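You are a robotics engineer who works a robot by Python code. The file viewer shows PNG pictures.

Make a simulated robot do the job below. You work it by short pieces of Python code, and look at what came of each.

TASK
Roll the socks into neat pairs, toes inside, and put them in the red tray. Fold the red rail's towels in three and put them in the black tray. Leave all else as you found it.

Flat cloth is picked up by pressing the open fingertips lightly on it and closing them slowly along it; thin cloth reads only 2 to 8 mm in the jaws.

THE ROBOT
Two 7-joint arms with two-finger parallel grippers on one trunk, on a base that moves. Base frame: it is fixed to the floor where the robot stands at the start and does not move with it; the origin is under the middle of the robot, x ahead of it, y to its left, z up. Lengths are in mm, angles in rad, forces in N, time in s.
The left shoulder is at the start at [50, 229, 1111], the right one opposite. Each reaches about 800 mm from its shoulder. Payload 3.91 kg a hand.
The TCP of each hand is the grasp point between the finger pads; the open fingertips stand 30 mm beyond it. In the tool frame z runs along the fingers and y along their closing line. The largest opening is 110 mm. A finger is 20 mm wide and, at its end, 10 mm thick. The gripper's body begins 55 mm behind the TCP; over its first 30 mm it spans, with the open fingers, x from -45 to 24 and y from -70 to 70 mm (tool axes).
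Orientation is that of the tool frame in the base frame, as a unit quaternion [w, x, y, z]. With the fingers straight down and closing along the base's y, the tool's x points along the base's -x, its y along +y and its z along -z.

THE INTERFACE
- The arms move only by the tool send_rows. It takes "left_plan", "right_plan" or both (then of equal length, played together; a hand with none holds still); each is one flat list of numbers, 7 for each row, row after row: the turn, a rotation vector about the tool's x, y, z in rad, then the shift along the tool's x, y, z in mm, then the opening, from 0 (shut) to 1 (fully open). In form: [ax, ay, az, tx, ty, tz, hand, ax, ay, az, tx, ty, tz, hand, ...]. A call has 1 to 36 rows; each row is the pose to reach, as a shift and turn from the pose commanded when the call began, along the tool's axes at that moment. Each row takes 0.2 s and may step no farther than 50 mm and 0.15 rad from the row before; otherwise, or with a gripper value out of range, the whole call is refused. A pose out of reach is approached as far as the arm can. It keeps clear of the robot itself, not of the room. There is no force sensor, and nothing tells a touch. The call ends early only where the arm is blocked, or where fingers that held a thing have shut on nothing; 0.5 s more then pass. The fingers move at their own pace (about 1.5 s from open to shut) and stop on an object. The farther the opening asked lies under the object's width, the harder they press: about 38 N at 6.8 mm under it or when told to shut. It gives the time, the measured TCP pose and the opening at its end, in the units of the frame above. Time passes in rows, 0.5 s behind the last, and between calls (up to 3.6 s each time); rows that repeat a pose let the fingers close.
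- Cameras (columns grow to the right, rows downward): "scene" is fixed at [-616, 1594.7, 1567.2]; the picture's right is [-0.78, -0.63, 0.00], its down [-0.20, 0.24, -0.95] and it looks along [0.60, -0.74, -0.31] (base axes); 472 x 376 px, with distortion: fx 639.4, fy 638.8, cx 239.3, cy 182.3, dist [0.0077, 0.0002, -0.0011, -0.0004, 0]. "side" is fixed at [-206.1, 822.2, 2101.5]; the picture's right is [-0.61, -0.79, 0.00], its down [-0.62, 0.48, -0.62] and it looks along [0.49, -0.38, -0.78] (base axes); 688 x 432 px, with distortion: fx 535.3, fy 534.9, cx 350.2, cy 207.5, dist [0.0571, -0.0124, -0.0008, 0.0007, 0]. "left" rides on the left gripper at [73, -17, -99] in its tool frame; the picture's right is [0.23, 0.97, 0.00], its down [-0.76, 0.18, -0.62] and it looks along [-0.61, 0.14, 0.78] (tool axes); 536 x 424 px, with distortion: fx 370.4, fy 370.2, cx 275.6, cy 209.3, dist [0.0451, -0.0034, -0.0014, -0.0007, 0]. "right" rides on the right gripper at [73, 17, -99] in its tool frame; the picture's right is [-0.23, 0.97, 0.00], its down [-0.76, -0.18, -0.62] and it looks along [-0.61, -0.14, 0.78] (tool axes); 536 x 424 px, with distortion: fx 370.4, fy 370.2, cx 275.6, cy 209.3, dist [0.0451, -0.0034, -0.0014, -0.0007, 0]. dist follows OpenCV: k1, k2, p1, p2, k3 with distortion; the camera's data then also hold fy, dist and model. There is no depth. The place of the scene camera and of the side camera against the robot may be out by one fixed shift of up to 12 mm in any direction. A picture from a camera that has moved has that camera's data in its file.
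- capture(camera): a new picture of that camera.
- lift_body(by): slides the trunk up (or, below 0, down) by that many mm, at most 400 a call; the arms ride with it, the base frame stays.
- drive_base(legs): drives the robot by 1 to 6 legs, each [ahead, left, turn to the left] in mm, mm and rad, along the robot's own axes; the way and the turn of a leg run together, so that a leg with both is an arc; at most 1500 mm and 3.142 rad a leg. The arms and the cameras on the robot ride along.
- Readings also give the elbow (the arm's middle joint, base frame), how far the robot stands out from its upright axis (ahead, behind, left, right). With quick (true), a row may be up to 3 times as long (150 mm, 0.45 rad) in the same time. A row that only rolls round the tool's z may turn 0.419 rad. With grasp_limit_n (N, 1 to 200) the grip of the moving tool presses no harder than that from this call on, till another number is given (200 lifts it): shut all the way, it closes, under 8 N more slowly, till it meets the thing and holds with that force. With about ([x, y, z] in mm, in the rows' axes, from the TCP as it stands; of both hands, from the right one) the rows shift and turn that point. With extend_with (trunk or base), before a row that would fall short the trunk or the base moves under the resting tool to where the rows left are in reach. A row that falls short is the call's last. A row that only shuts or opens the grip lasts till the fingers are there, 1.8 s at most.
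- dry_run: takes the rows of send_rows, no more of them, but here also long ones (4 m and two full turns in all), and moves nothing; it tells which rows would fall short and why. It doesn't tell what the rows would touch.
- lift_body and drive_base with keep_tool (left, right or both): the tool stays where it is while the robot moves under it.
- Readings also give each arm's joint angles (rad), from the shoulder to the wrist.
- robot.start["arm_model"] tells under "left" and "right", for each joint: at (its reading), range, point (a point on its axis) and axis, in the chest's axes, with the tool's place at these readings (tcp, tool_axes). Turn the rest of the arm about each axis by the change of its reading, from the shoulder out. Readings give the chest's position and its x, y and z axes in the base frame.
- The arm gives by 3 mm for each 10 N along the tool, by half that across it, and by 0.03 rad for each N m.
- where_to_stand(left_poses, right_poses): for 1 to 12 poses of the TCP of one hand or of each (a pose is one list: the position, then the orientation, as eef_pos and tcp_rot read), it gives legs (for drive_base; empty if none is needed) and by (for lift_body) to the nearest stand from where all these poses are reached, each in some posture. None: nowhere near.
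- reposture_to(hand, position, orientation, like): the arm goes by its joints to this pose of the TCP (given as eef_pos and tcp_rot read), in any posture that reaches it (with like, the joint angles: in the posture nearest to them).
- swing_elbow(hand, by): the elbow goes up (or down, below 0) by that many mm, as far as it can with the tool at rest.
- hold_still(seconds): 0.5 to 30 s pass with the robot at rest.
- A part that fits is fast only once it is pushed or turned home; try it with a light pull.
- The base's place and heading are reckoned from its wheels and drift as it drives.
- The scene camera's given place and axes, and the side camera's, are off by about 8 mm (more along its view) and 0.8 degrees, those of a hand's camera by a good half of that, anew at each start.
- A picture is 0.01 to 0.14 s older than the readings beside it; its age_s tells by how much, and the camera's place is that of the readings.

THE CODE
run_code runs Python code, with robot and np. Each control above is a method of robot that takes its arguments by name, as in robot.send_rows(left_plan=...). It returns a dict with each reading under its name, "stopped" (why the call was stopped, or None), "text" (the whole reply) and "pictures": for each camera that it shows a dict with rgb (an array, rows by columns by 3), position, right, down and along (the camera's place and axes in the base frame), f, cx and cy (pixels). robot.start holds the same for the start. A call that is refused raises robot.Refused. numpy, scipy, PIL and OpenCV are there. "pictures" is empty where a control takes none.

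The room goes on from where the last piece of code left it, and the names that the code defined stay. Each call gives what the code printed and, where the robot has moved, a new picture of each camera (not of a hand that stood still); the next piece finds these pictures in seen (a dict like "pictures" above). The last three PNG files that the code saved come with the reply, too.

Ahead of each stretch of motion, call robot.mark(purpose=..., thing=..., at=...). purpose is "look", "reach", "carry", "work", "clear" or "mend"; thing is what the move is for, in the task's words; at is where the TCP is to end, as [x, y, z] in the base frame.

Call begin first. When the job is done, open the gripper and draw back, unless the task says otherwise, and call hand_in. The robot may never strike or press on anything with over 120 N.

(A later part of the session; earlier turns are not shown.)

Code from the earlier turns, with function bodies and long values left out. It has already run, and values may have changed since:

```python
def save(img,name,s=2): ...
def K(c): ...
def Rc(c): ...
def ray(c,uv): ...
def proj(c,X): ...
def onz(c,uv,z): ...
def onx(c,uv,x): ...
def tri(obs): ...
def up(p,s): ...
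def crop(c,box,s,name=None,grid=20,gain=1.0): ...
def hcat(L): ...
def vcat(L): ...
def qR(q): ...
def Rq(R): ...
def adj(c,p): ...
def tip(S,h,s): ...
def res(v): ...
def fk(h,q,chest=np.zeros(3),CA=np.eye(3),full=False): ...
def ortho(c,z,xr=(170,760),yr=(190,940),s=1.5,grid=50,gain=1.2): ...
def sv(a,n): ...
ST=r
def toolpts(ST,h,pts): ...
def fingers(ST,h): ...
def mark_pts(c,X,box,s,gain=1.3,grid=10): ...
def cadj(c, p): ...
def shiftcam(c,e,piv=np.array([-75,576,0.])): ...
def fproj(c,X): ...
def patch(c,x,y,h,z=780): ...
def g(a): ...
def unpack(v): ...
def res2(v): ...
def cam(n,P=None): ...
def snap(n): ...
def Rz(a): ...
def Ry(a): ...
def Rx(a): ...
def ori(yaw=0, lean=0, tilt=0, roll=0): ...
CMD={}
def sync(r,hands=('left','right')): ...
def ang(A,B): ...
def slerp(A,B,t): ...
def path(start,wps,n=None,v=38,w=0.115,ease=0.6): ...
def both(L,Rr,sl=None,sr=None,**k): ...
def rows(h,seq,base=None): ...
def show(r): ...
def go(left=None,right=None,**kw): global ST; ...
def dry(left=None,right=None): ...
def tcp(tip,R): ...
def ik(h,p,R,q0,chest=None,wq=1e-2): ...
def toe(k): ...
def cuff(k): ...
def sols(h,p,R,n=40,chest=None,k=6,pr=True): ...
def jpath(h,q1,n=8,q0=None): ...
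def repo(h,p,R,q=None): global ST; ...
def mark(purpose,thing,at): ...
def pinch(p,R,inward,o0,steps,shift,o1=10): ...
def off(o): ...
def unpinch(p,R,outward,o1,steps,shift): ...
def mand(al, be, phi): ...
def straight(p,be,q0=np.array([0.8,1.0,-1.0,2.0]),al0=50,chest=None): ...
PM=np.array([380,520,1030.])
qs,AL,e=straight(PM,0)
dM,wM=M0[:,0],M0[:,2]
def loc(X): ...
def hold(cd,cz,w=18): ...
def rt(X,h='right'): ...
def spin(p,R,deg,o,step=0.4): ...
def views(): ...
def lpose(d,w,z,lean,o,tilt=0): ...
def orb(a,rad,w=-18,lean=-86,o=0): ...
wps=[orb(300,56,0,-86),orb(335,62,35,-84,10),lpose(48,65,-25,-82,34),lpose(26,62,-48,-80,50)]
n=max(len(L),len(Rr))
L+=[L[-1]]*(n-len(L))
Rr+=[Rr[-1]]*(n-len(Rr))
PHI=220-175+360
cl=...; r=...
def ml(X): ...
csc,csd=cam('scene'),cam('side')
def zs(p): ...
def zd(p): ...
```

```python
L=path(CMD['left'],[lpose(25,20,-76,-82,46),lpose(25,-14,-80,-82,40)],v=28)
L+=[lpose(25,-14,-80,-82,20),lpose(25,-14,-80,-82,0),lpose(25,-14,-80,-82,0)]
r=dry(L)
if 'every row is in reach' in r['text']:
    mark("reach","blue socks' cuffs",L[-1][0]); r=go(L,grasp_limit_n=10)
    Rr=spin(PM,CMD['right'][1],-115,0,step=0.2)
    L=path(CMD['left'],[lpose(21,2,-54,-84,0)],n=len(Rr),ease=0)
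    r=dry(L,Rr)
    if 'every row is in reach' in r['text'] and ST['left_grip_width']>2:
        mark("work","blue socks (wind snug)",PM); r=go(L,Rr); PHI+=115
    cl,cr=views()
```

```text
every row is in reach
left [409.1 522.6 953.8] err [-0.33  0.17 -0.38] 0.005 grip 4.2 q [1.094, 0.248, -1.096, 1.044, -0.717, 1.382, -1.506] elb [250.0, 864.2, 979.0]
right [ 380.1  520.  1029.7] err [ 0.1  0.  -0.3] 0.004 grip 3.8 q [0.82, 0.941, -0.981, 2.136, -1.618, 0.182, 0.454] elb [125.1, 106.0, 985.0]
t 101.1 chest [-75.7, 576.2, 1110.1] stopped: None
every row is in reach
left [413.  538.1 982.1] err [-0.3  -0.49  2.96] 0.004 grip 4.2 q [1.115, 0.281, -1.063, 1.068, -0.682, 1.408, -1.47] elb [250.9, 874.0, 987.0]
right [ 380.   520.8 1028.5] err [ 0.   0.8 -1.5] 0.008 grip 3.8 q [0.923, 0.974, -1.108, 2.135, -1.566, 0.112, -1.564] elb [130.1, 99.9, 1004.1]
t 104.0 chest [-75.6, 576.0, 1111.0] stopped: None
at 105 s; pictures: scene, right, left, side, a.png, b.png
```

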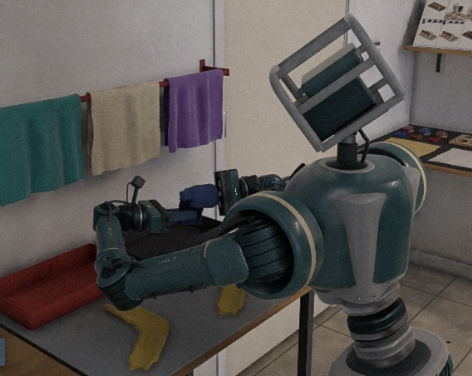

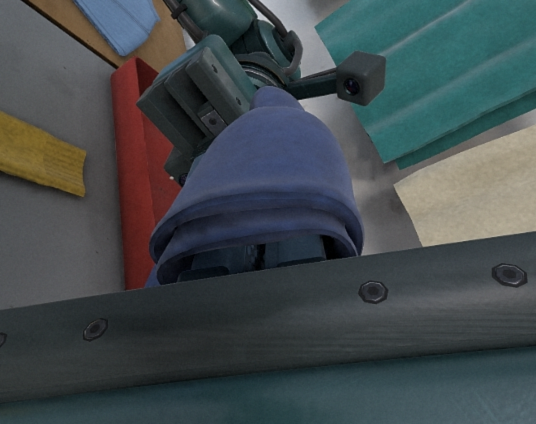

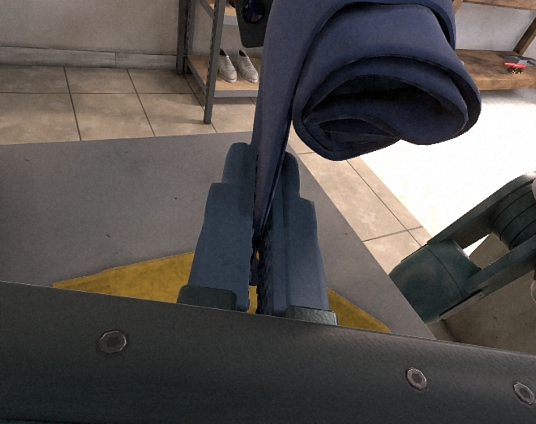

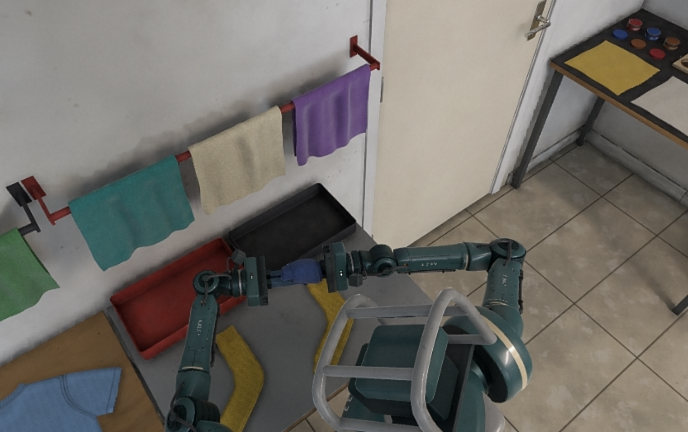

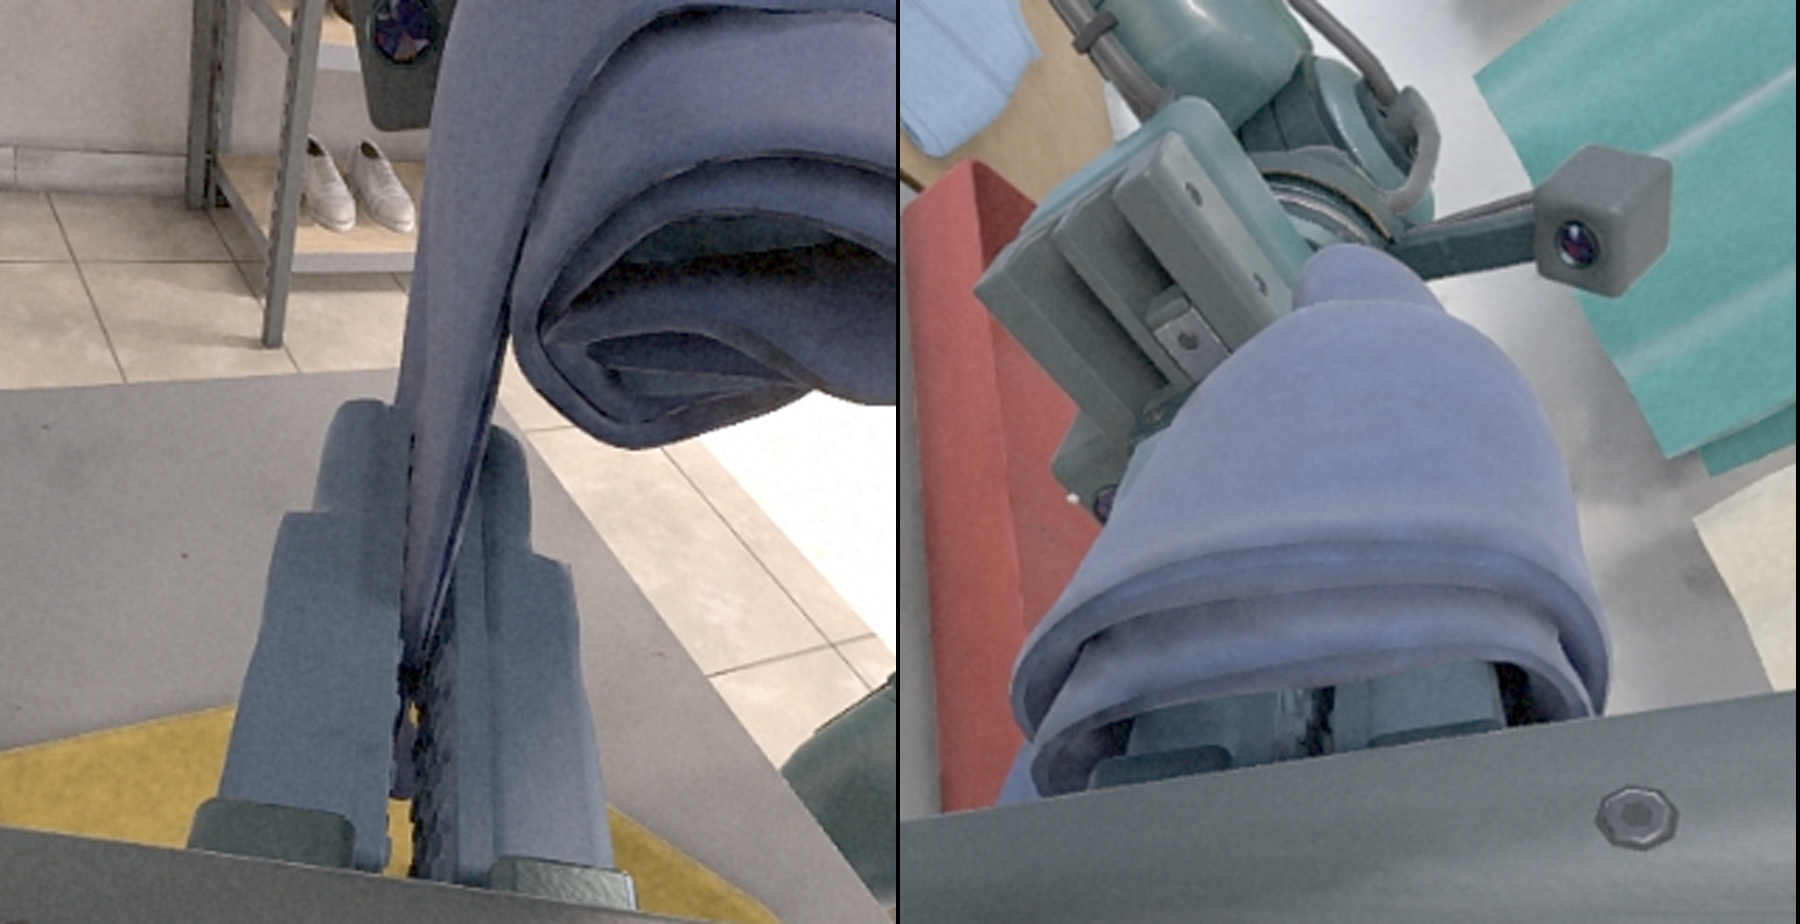

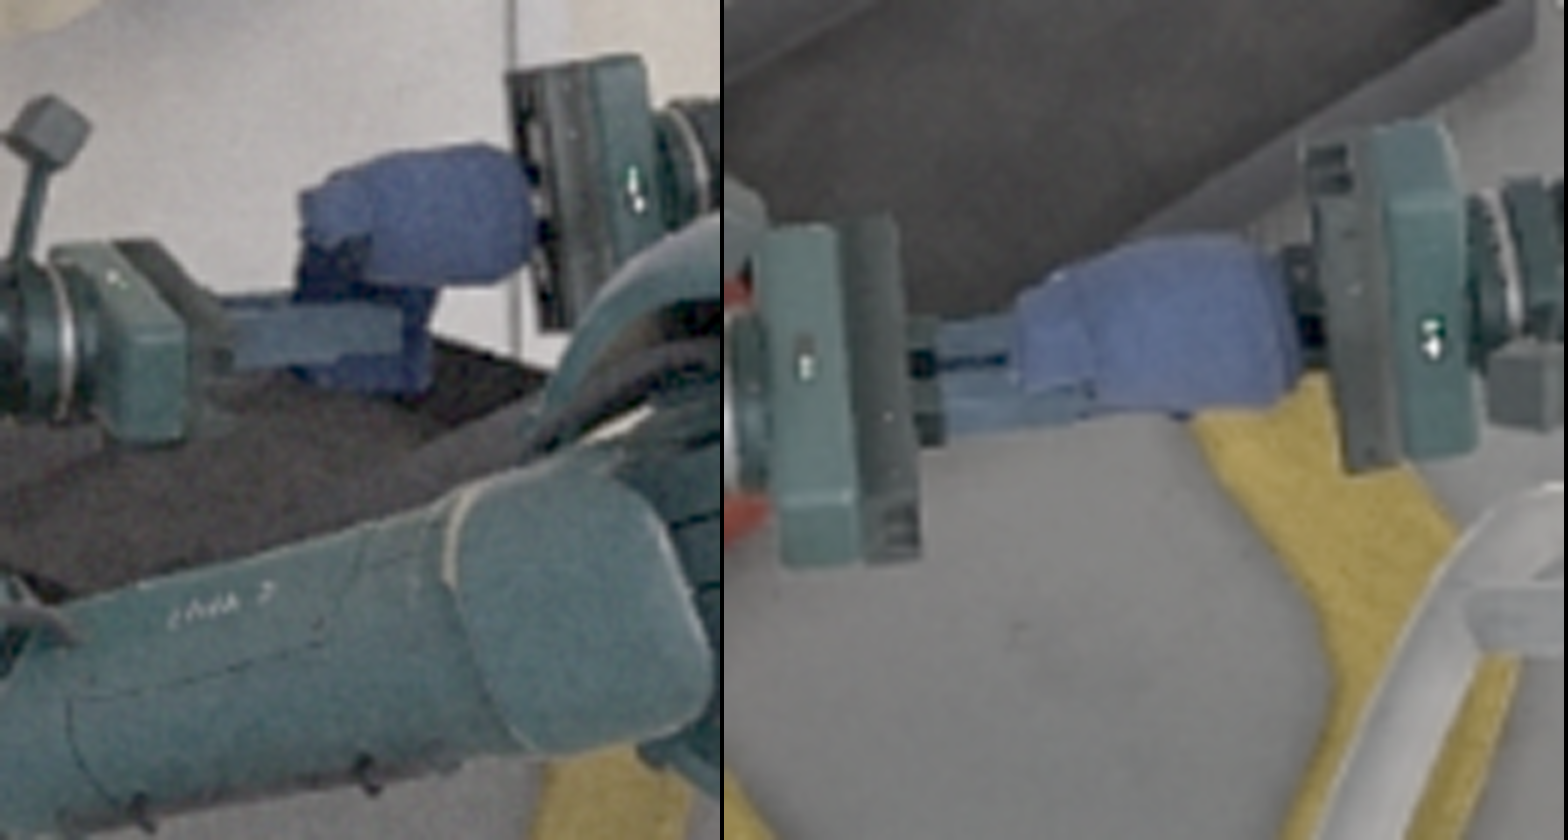

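```python
print(PHI,CMD['left'][0],CMD['right'][0],ang(CMD['right'][1],mand(AL,0,PHI)))
L=path(CMD['left'],[lpose(30,3,-46,-84,0),lpose(41,4,-33,-84,0)],n=5)
r=dry(L)
if 'every row is in reach' in r['text']:
    mark("work","blue socks (ease the stretch)",L[-1][0]); r=go(L); cl,cr=views()
```

```text
520 [413.3  538.59 979.14] [ 380.  520. 1030.] 5.544429483169695e-17
every row is in reach
left [ 431.6  530.9 1000.6] err [-0.38 -0.25  0.46] 0.006 grip 4.2 q [1.18, 0.218, -1.056, 0.948, -0.679, 1.456, -1.464] elb [262.0, 855.0, 1003.0]
right [ 380.4  520.3 1030.2] err [0.4 0.3 0.2] 0.004 grip 3.8 q [0.925, 0.976, -1.107, 2.135, -1.569, 0.112, -1.56] elb [130.1, 100.0, 1005.0]
t 108.4 chest [-75.5, 576.0, 1111.0] stopped: None
at 108 s; pictures: scene, left, side, a.png, b.png
```

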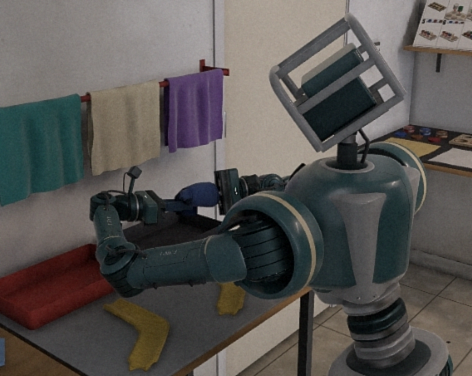

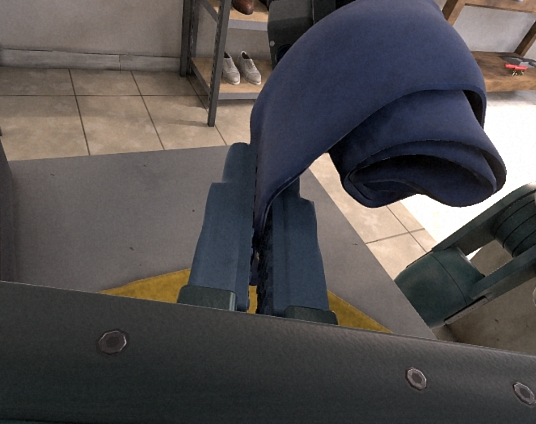

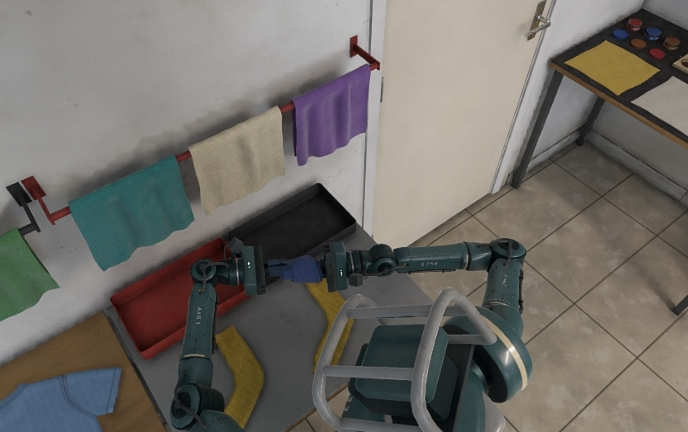

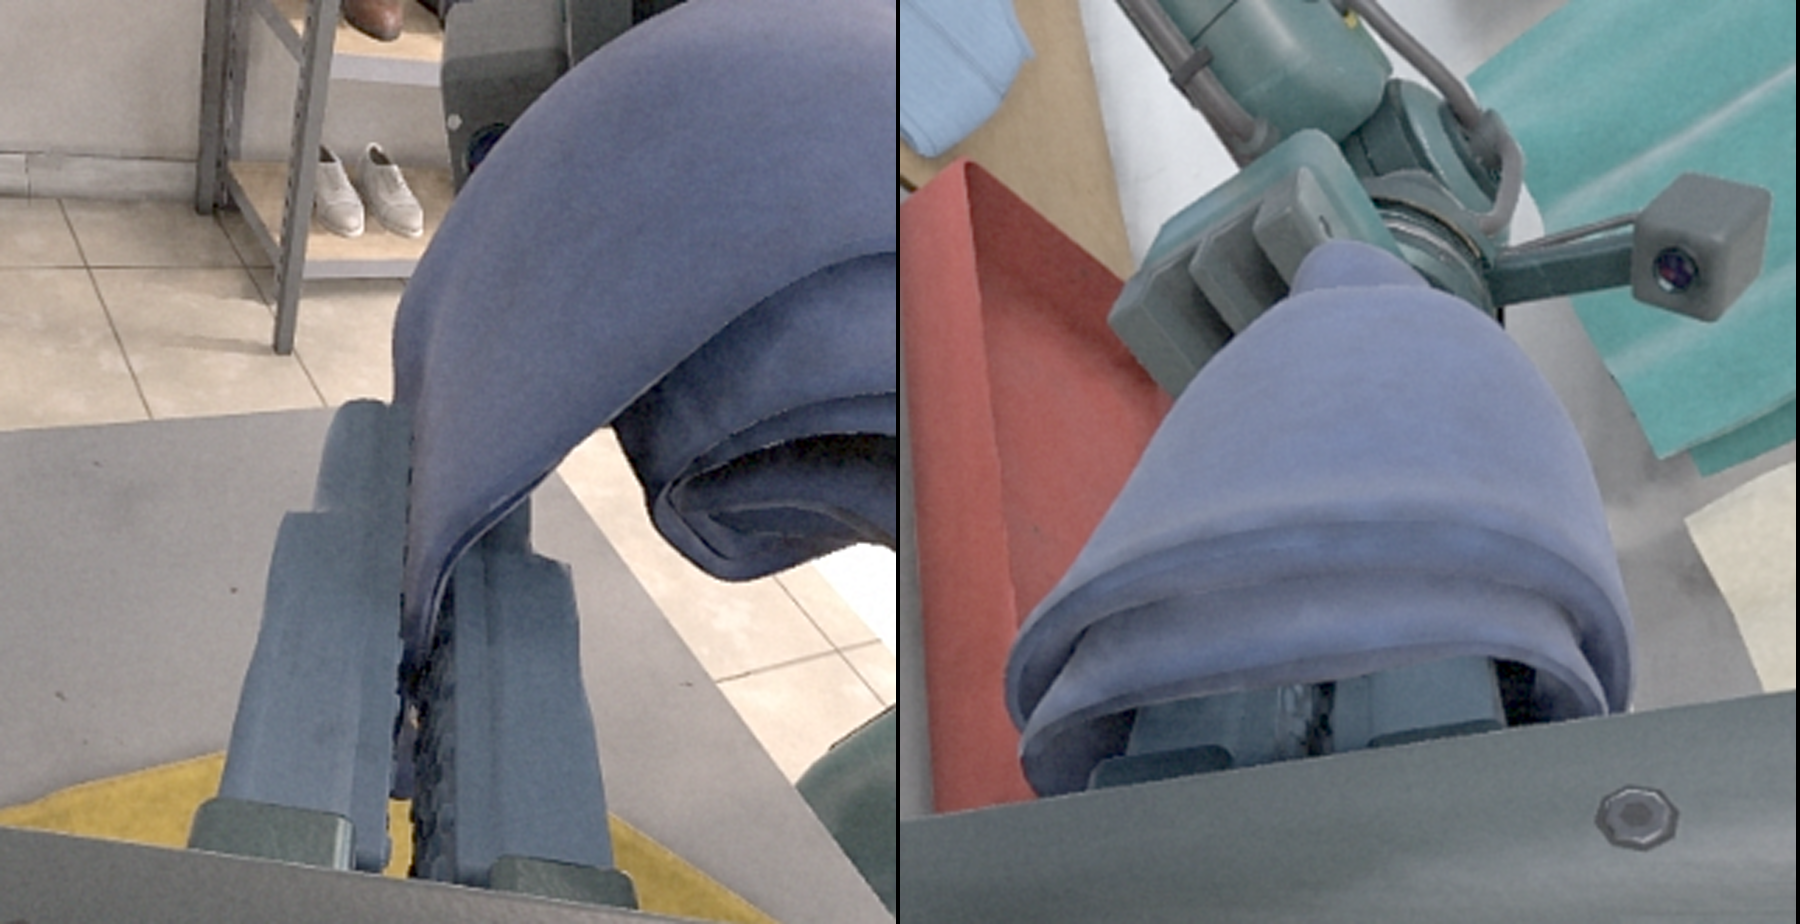

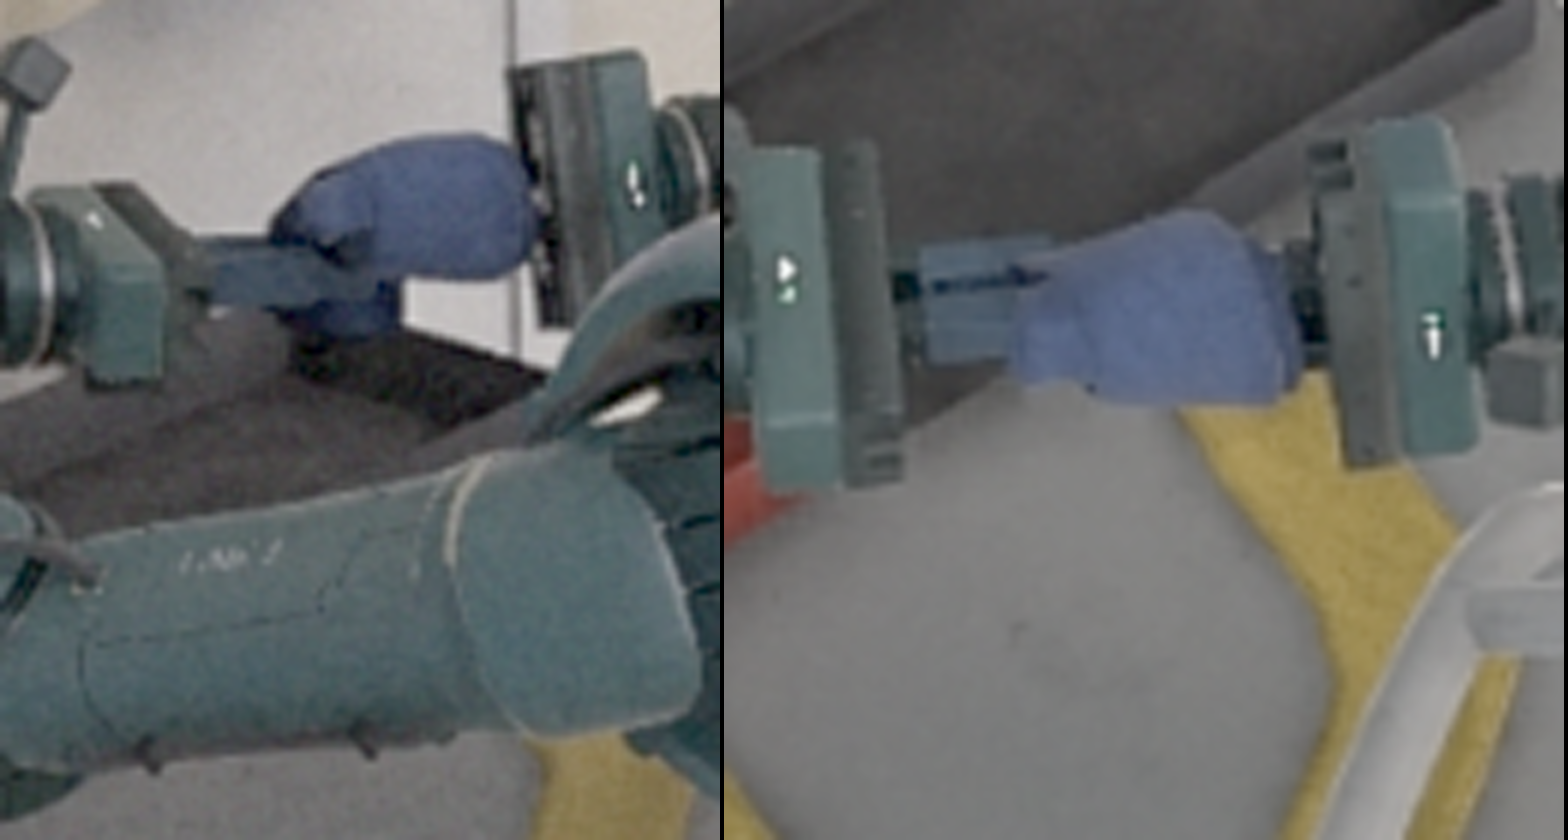

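```python
L=[lpose(41,4,-33,-84,12),lpose(38,4,-38,-84,18),lpose(32,6,-47,-84,26)]
L+=path(L[-1],[lpose(27,40,-52,-84,34),lpose(22,78,-35,-80,44),lpose(6,84,5,-66,56)],v=24)
r=dry(L)
if 'every row is in reach' in r['text']:
    mark("reach","rolled blue pair",L[-1][0]); r=go(L); cl,cr=views()
```

```text
every row is in reach
left [ 436.3  616.3 1046.7] err [-0.34  0.18 -0.5 ] 0.006 grip 55.6 q [1.375, 0.426, -1.129, 1.087, -0.763, 1.567, -1.314] elb [260.1, 917.0, 1063.0]
right [ 380.3  520.4 1029.8] err [ 0.3  0.4 -0.2] 0.006 grip 3.8 q [0.927, 0.976, -1.108, 2.136, -1.573, 0.112, -1.555] elb [129.9, 100.0, 1004.0]
t 110.7 chest [-75.5, 576.1, 1110.6] stopped: None
at 111 s; pictures: scene, left, side, a.png, b.png
```

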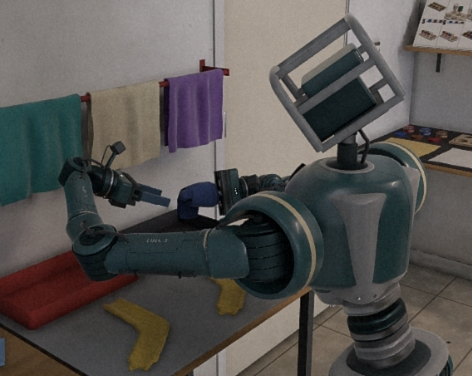

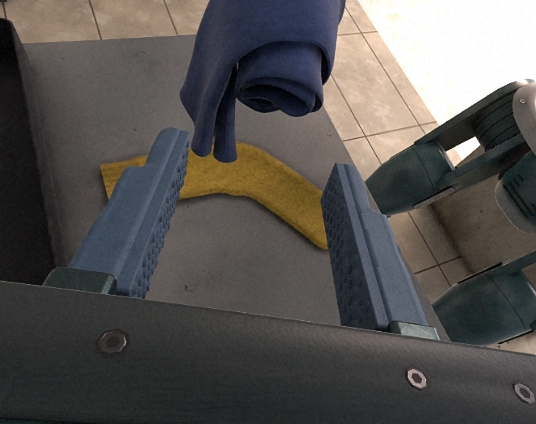

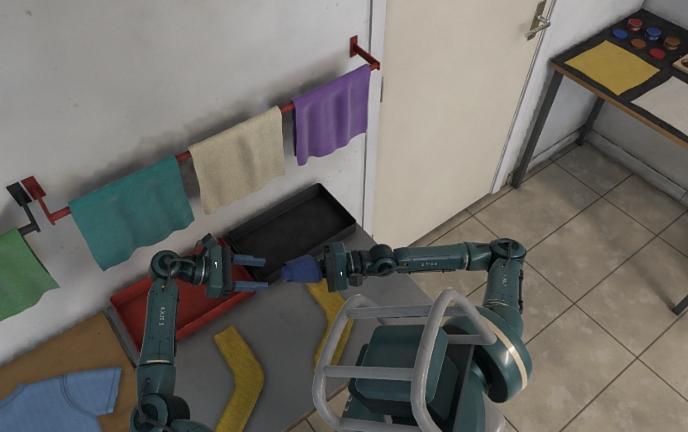

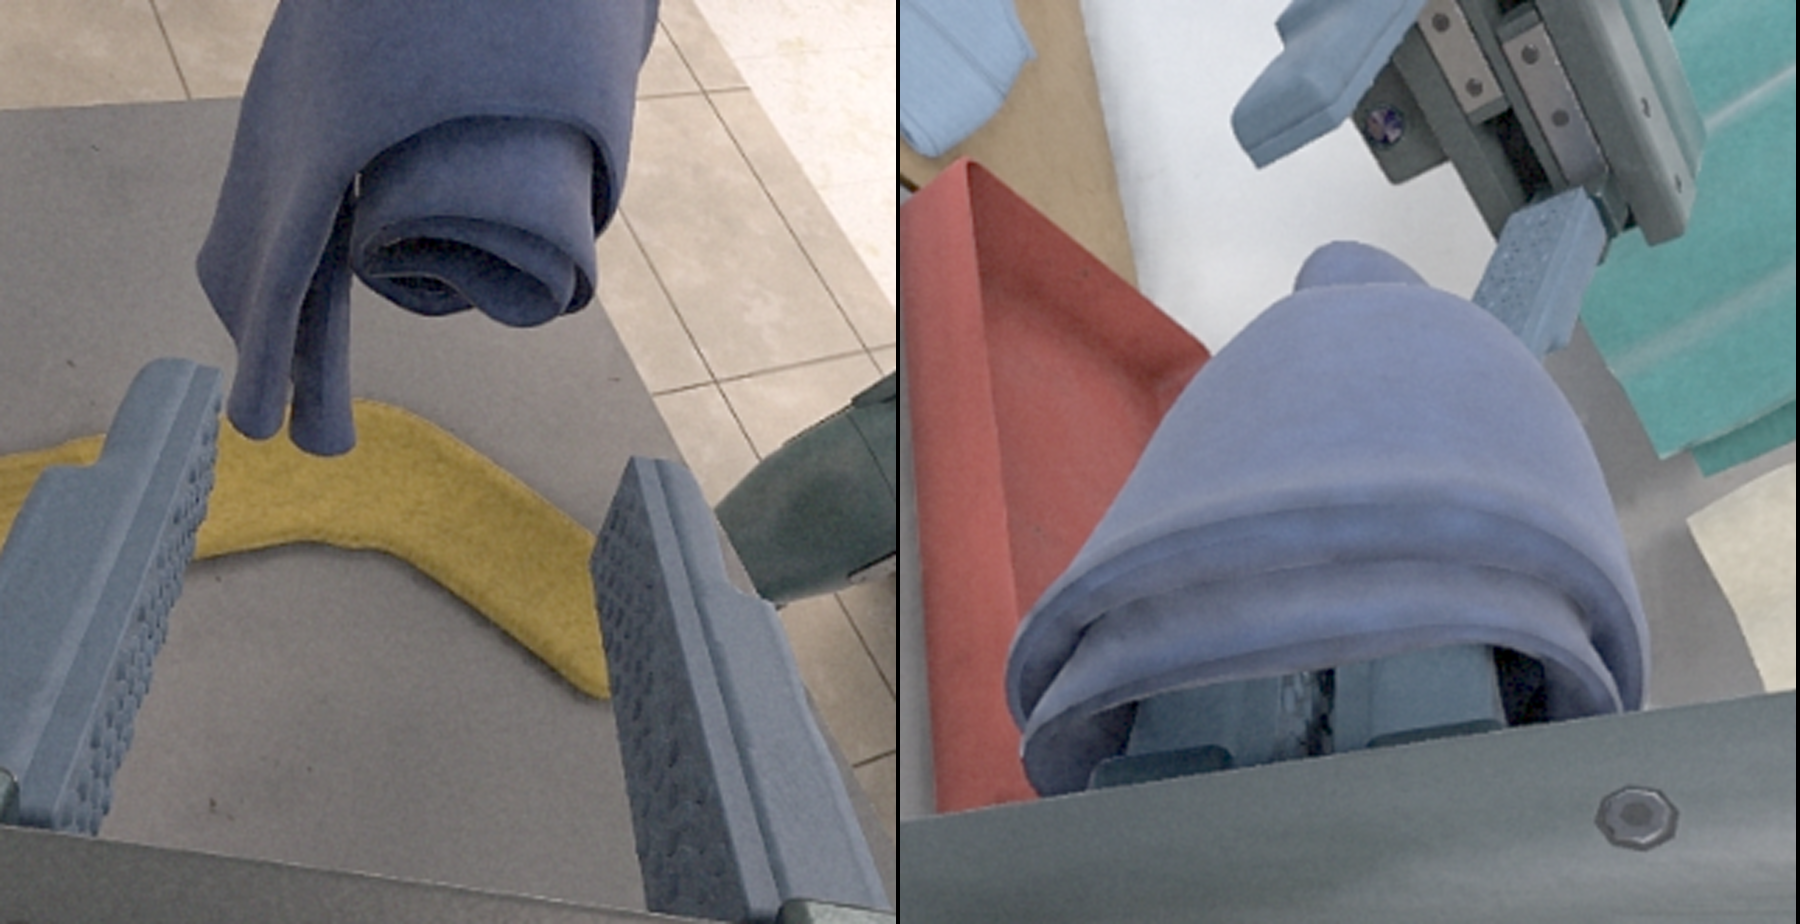

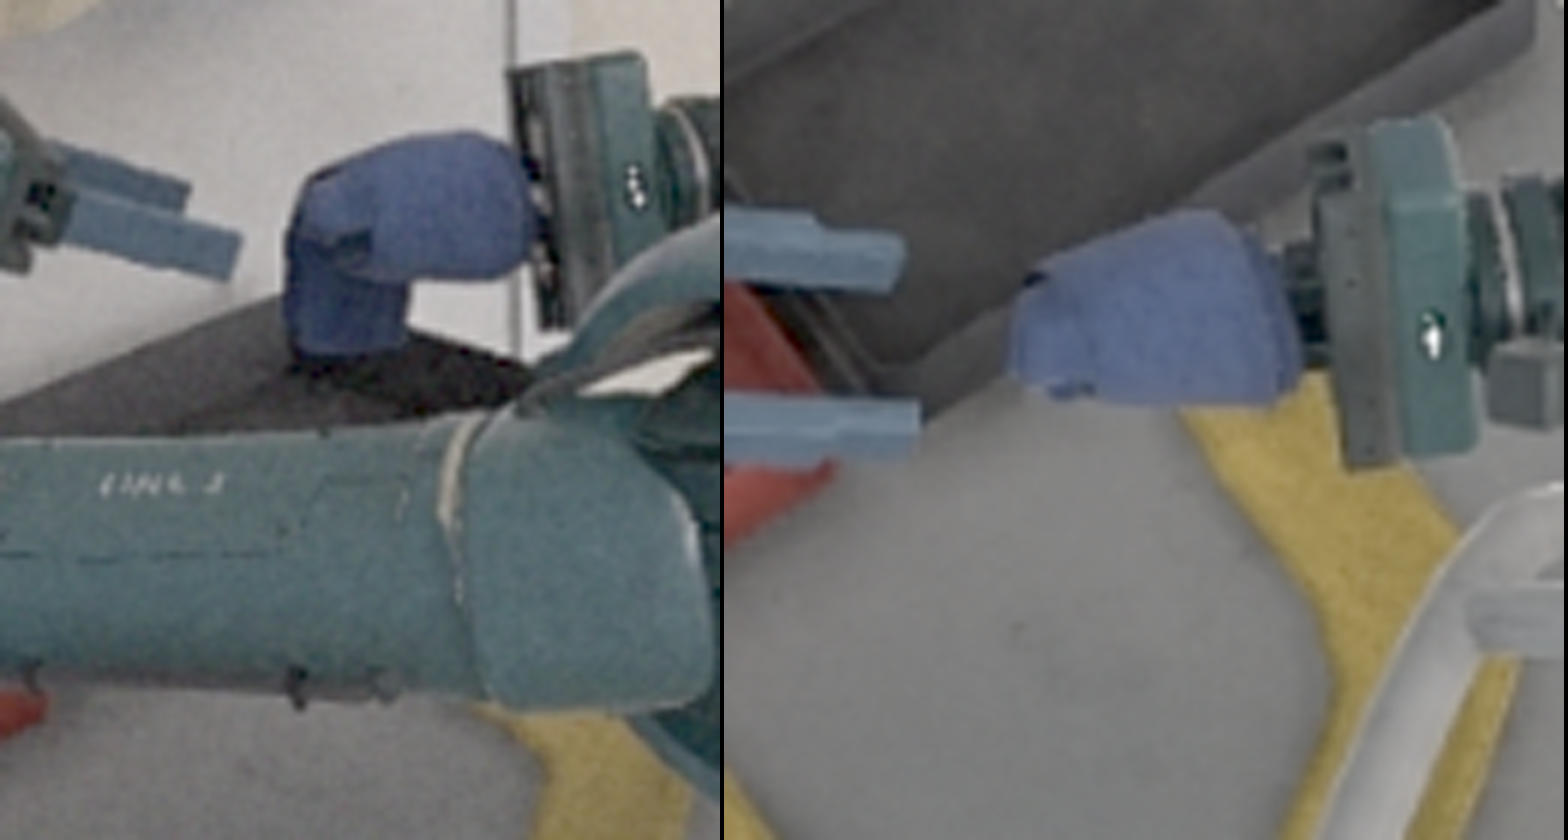

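```python
L=path(CMD['left'],[lpose(5,68,28,-36,68),lpose(5,47,24,-12,72),lpose(4,44,-12,-8,70)],v=24)
L+=[lpose(3,44,-12,-8,50),lpose(2,44,-12,-8,34),lpose(2,44,-12,-8,0),lpose(2,44,-12,-8,0)]
r=dry(L)
if 'every row is in reach' in r['text']:
    mark("reach","rolled blue pair",L[-1][0]); r=go(L,grasp_limit_n=4); cl,cr=views()
```

```text
every row is in reach
left [ 404.8  562.7 1047.6] err [ 0.84  0.86 -0.11] 0.009 grip 26.9 q [1.789, 0.195, -1.484, 1.306, -1.283, 1.66, -0.892] elb [275.0, 846.0, 1179.0]
right [ 379.4  521.  1030.3] err [-0.6  1.   0.3] 0.006 grip 3.8 q [0.925, 0.976, -1.107, 2.138, -1.567, 0.112, -1.559] elb [129.9, 100.0, 1004.0]
t 116.6 chest [-75.5, 576.0, 1110.6] stopped: None
at 118 s; pictures: scene, left, side, a.png, b.png
```

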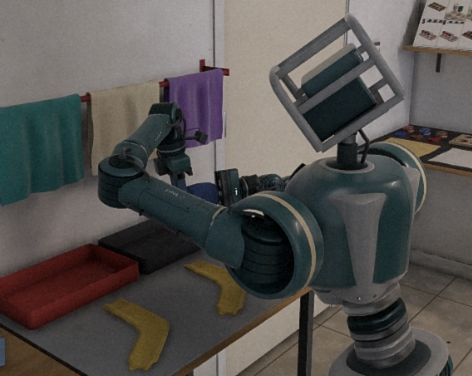

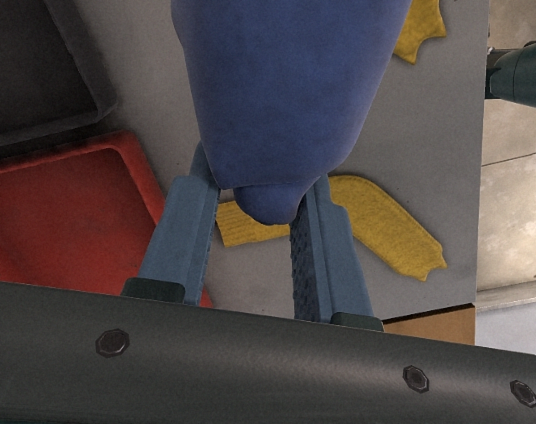

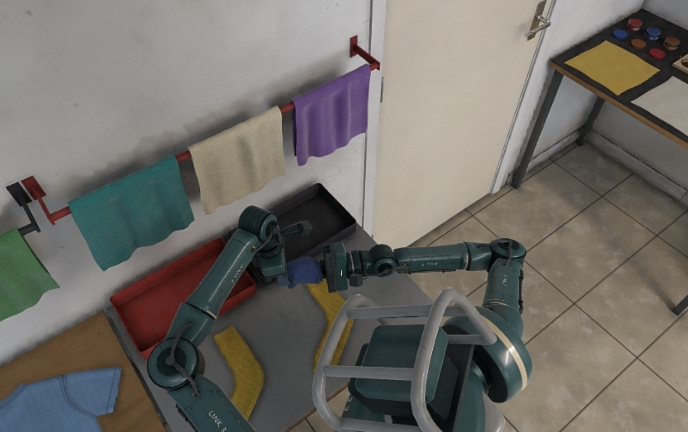

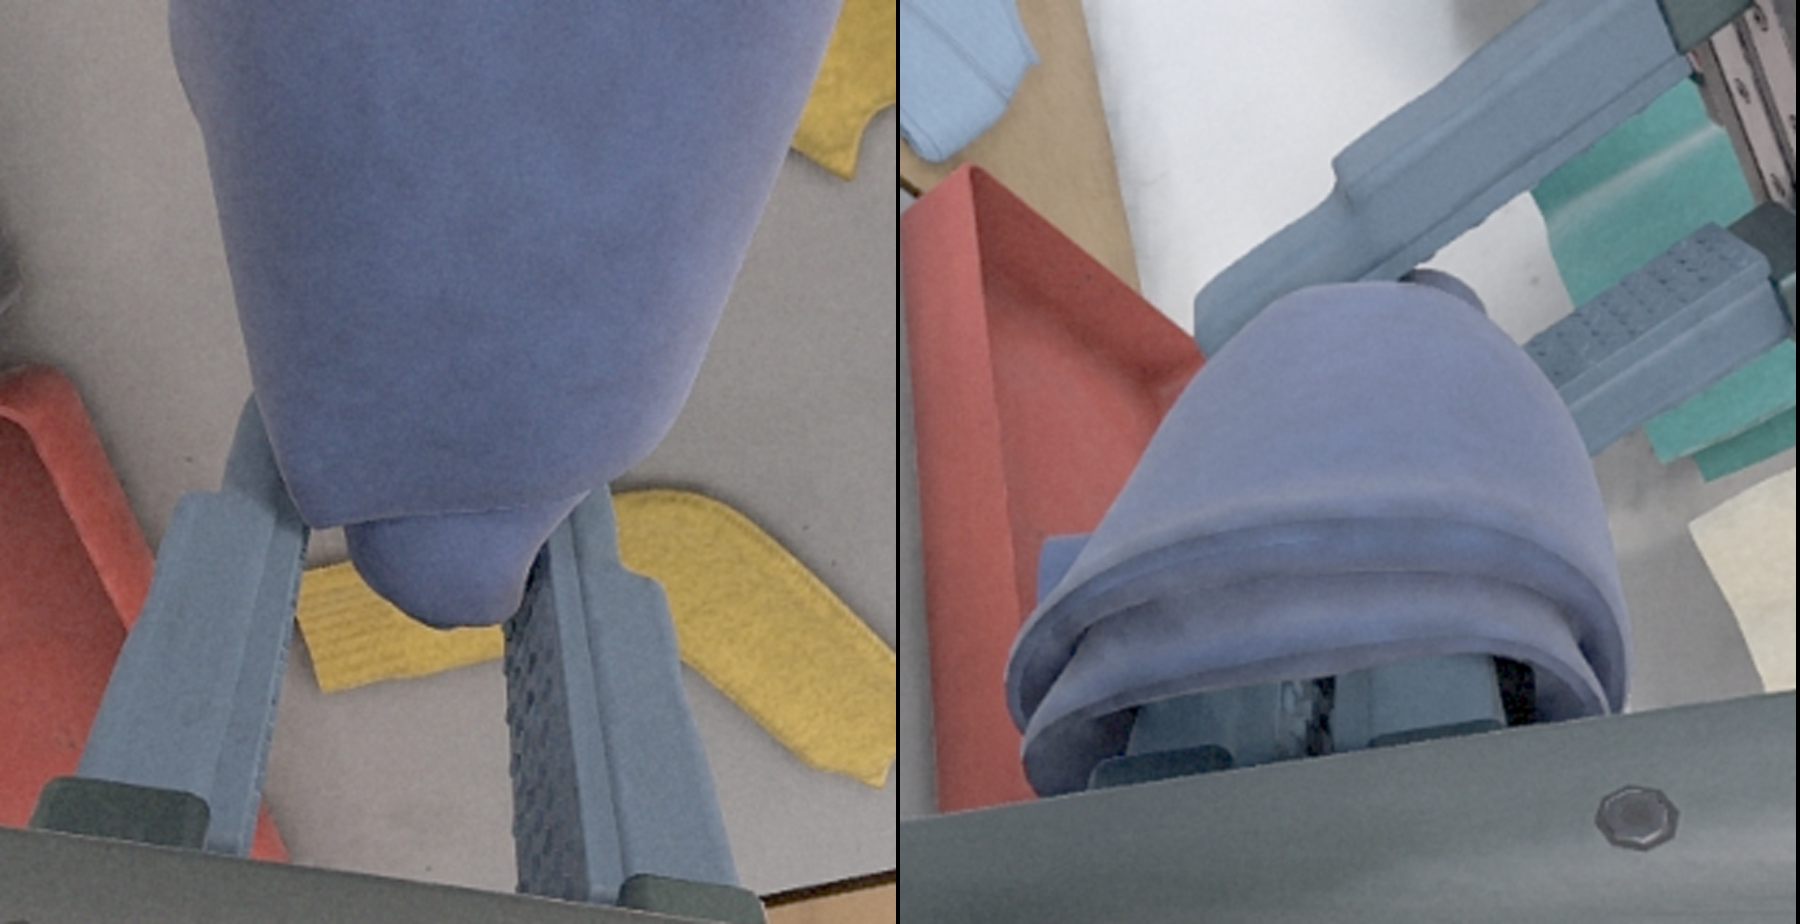

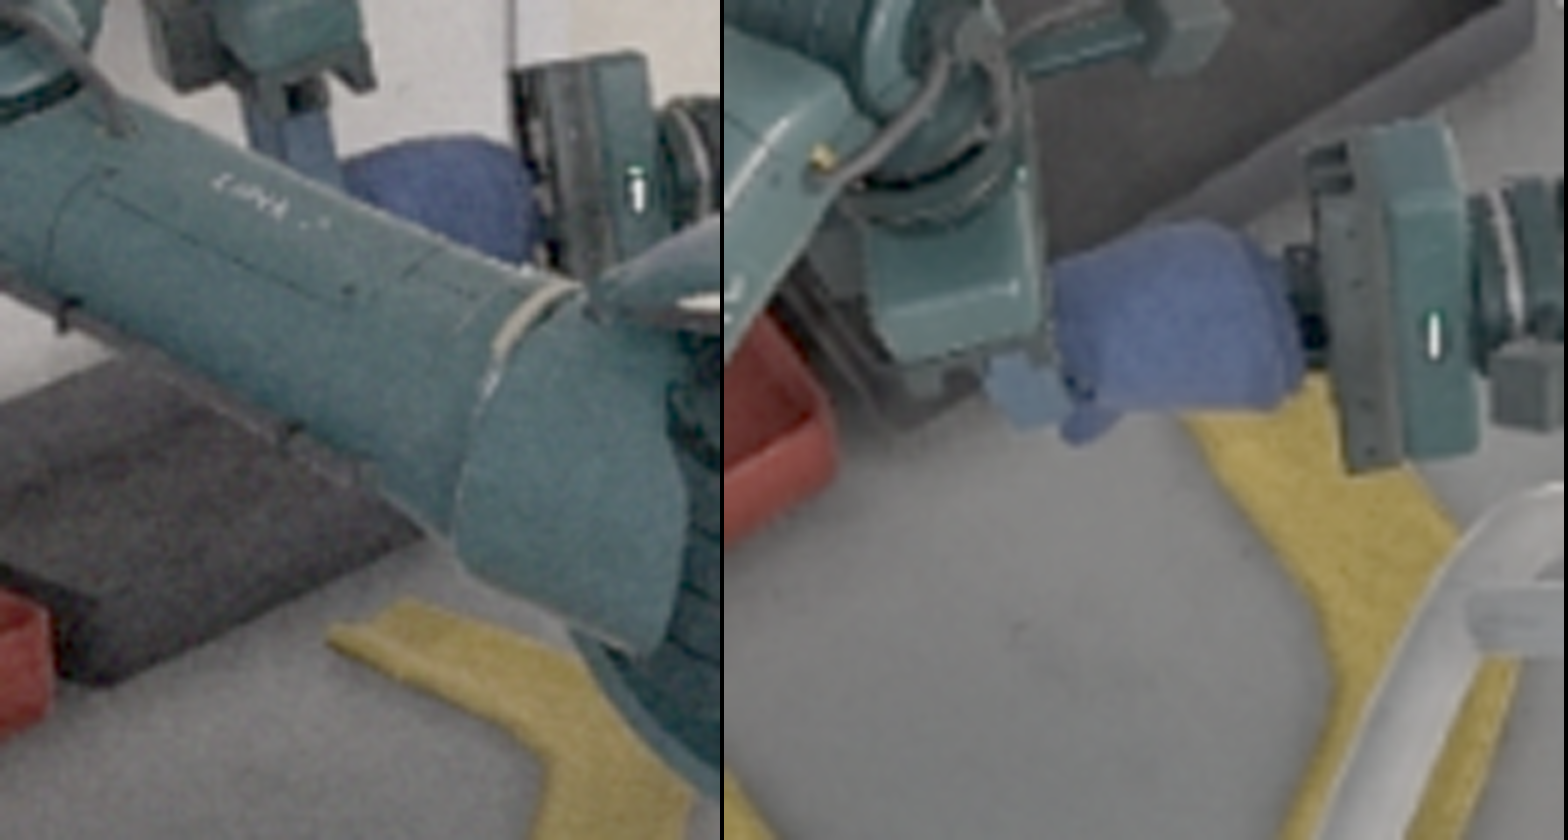

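```python
RR=CMD['right'][1]
Rr=[(PM,RR,8.5)]*7
L=[CMD['left']]*2+[lpose(2,44+k,-12,-8,0) for k in(3,6,9,12,12)]
r=dry(L,Rr)
if 'every row is in reach' in r['text']:
    mark("carry","rolled blue pair (off the right fingers)",L[-1][0]); r=go(L,Rr); cl,cr=views()
```

```text
every row is in reach
left [ 409.  573. 1048.] err [-0.49  0.51  0.29] 0.008 grip 2.4 q [1.789, 0.22, -1.484, 1.312, -1.288, 1.665, -0.911] elb [274.3, 853.0, 1179.1]
right [ 380.2  520.8 1029.9] err [ 0.2  0.8 -0.1] 0.006 grip 7.3 q [0.918, 0.972, -1.1, 2.14, -1.667, 0.113, -1.463] elb [129.9, 101.0, 1003.0]
t 121.0 chest [-75.5, 576.0, 1110.6] stopped: stopped in row 7 (left hand): the held thing left the tool; the commanded pose is now the measured one
stopped in row 7 (left hand): the held thing left the tool; the commanded pose is now the measured one
at 122 s; pictures: scene, right, left, side, a.png, b.png
```

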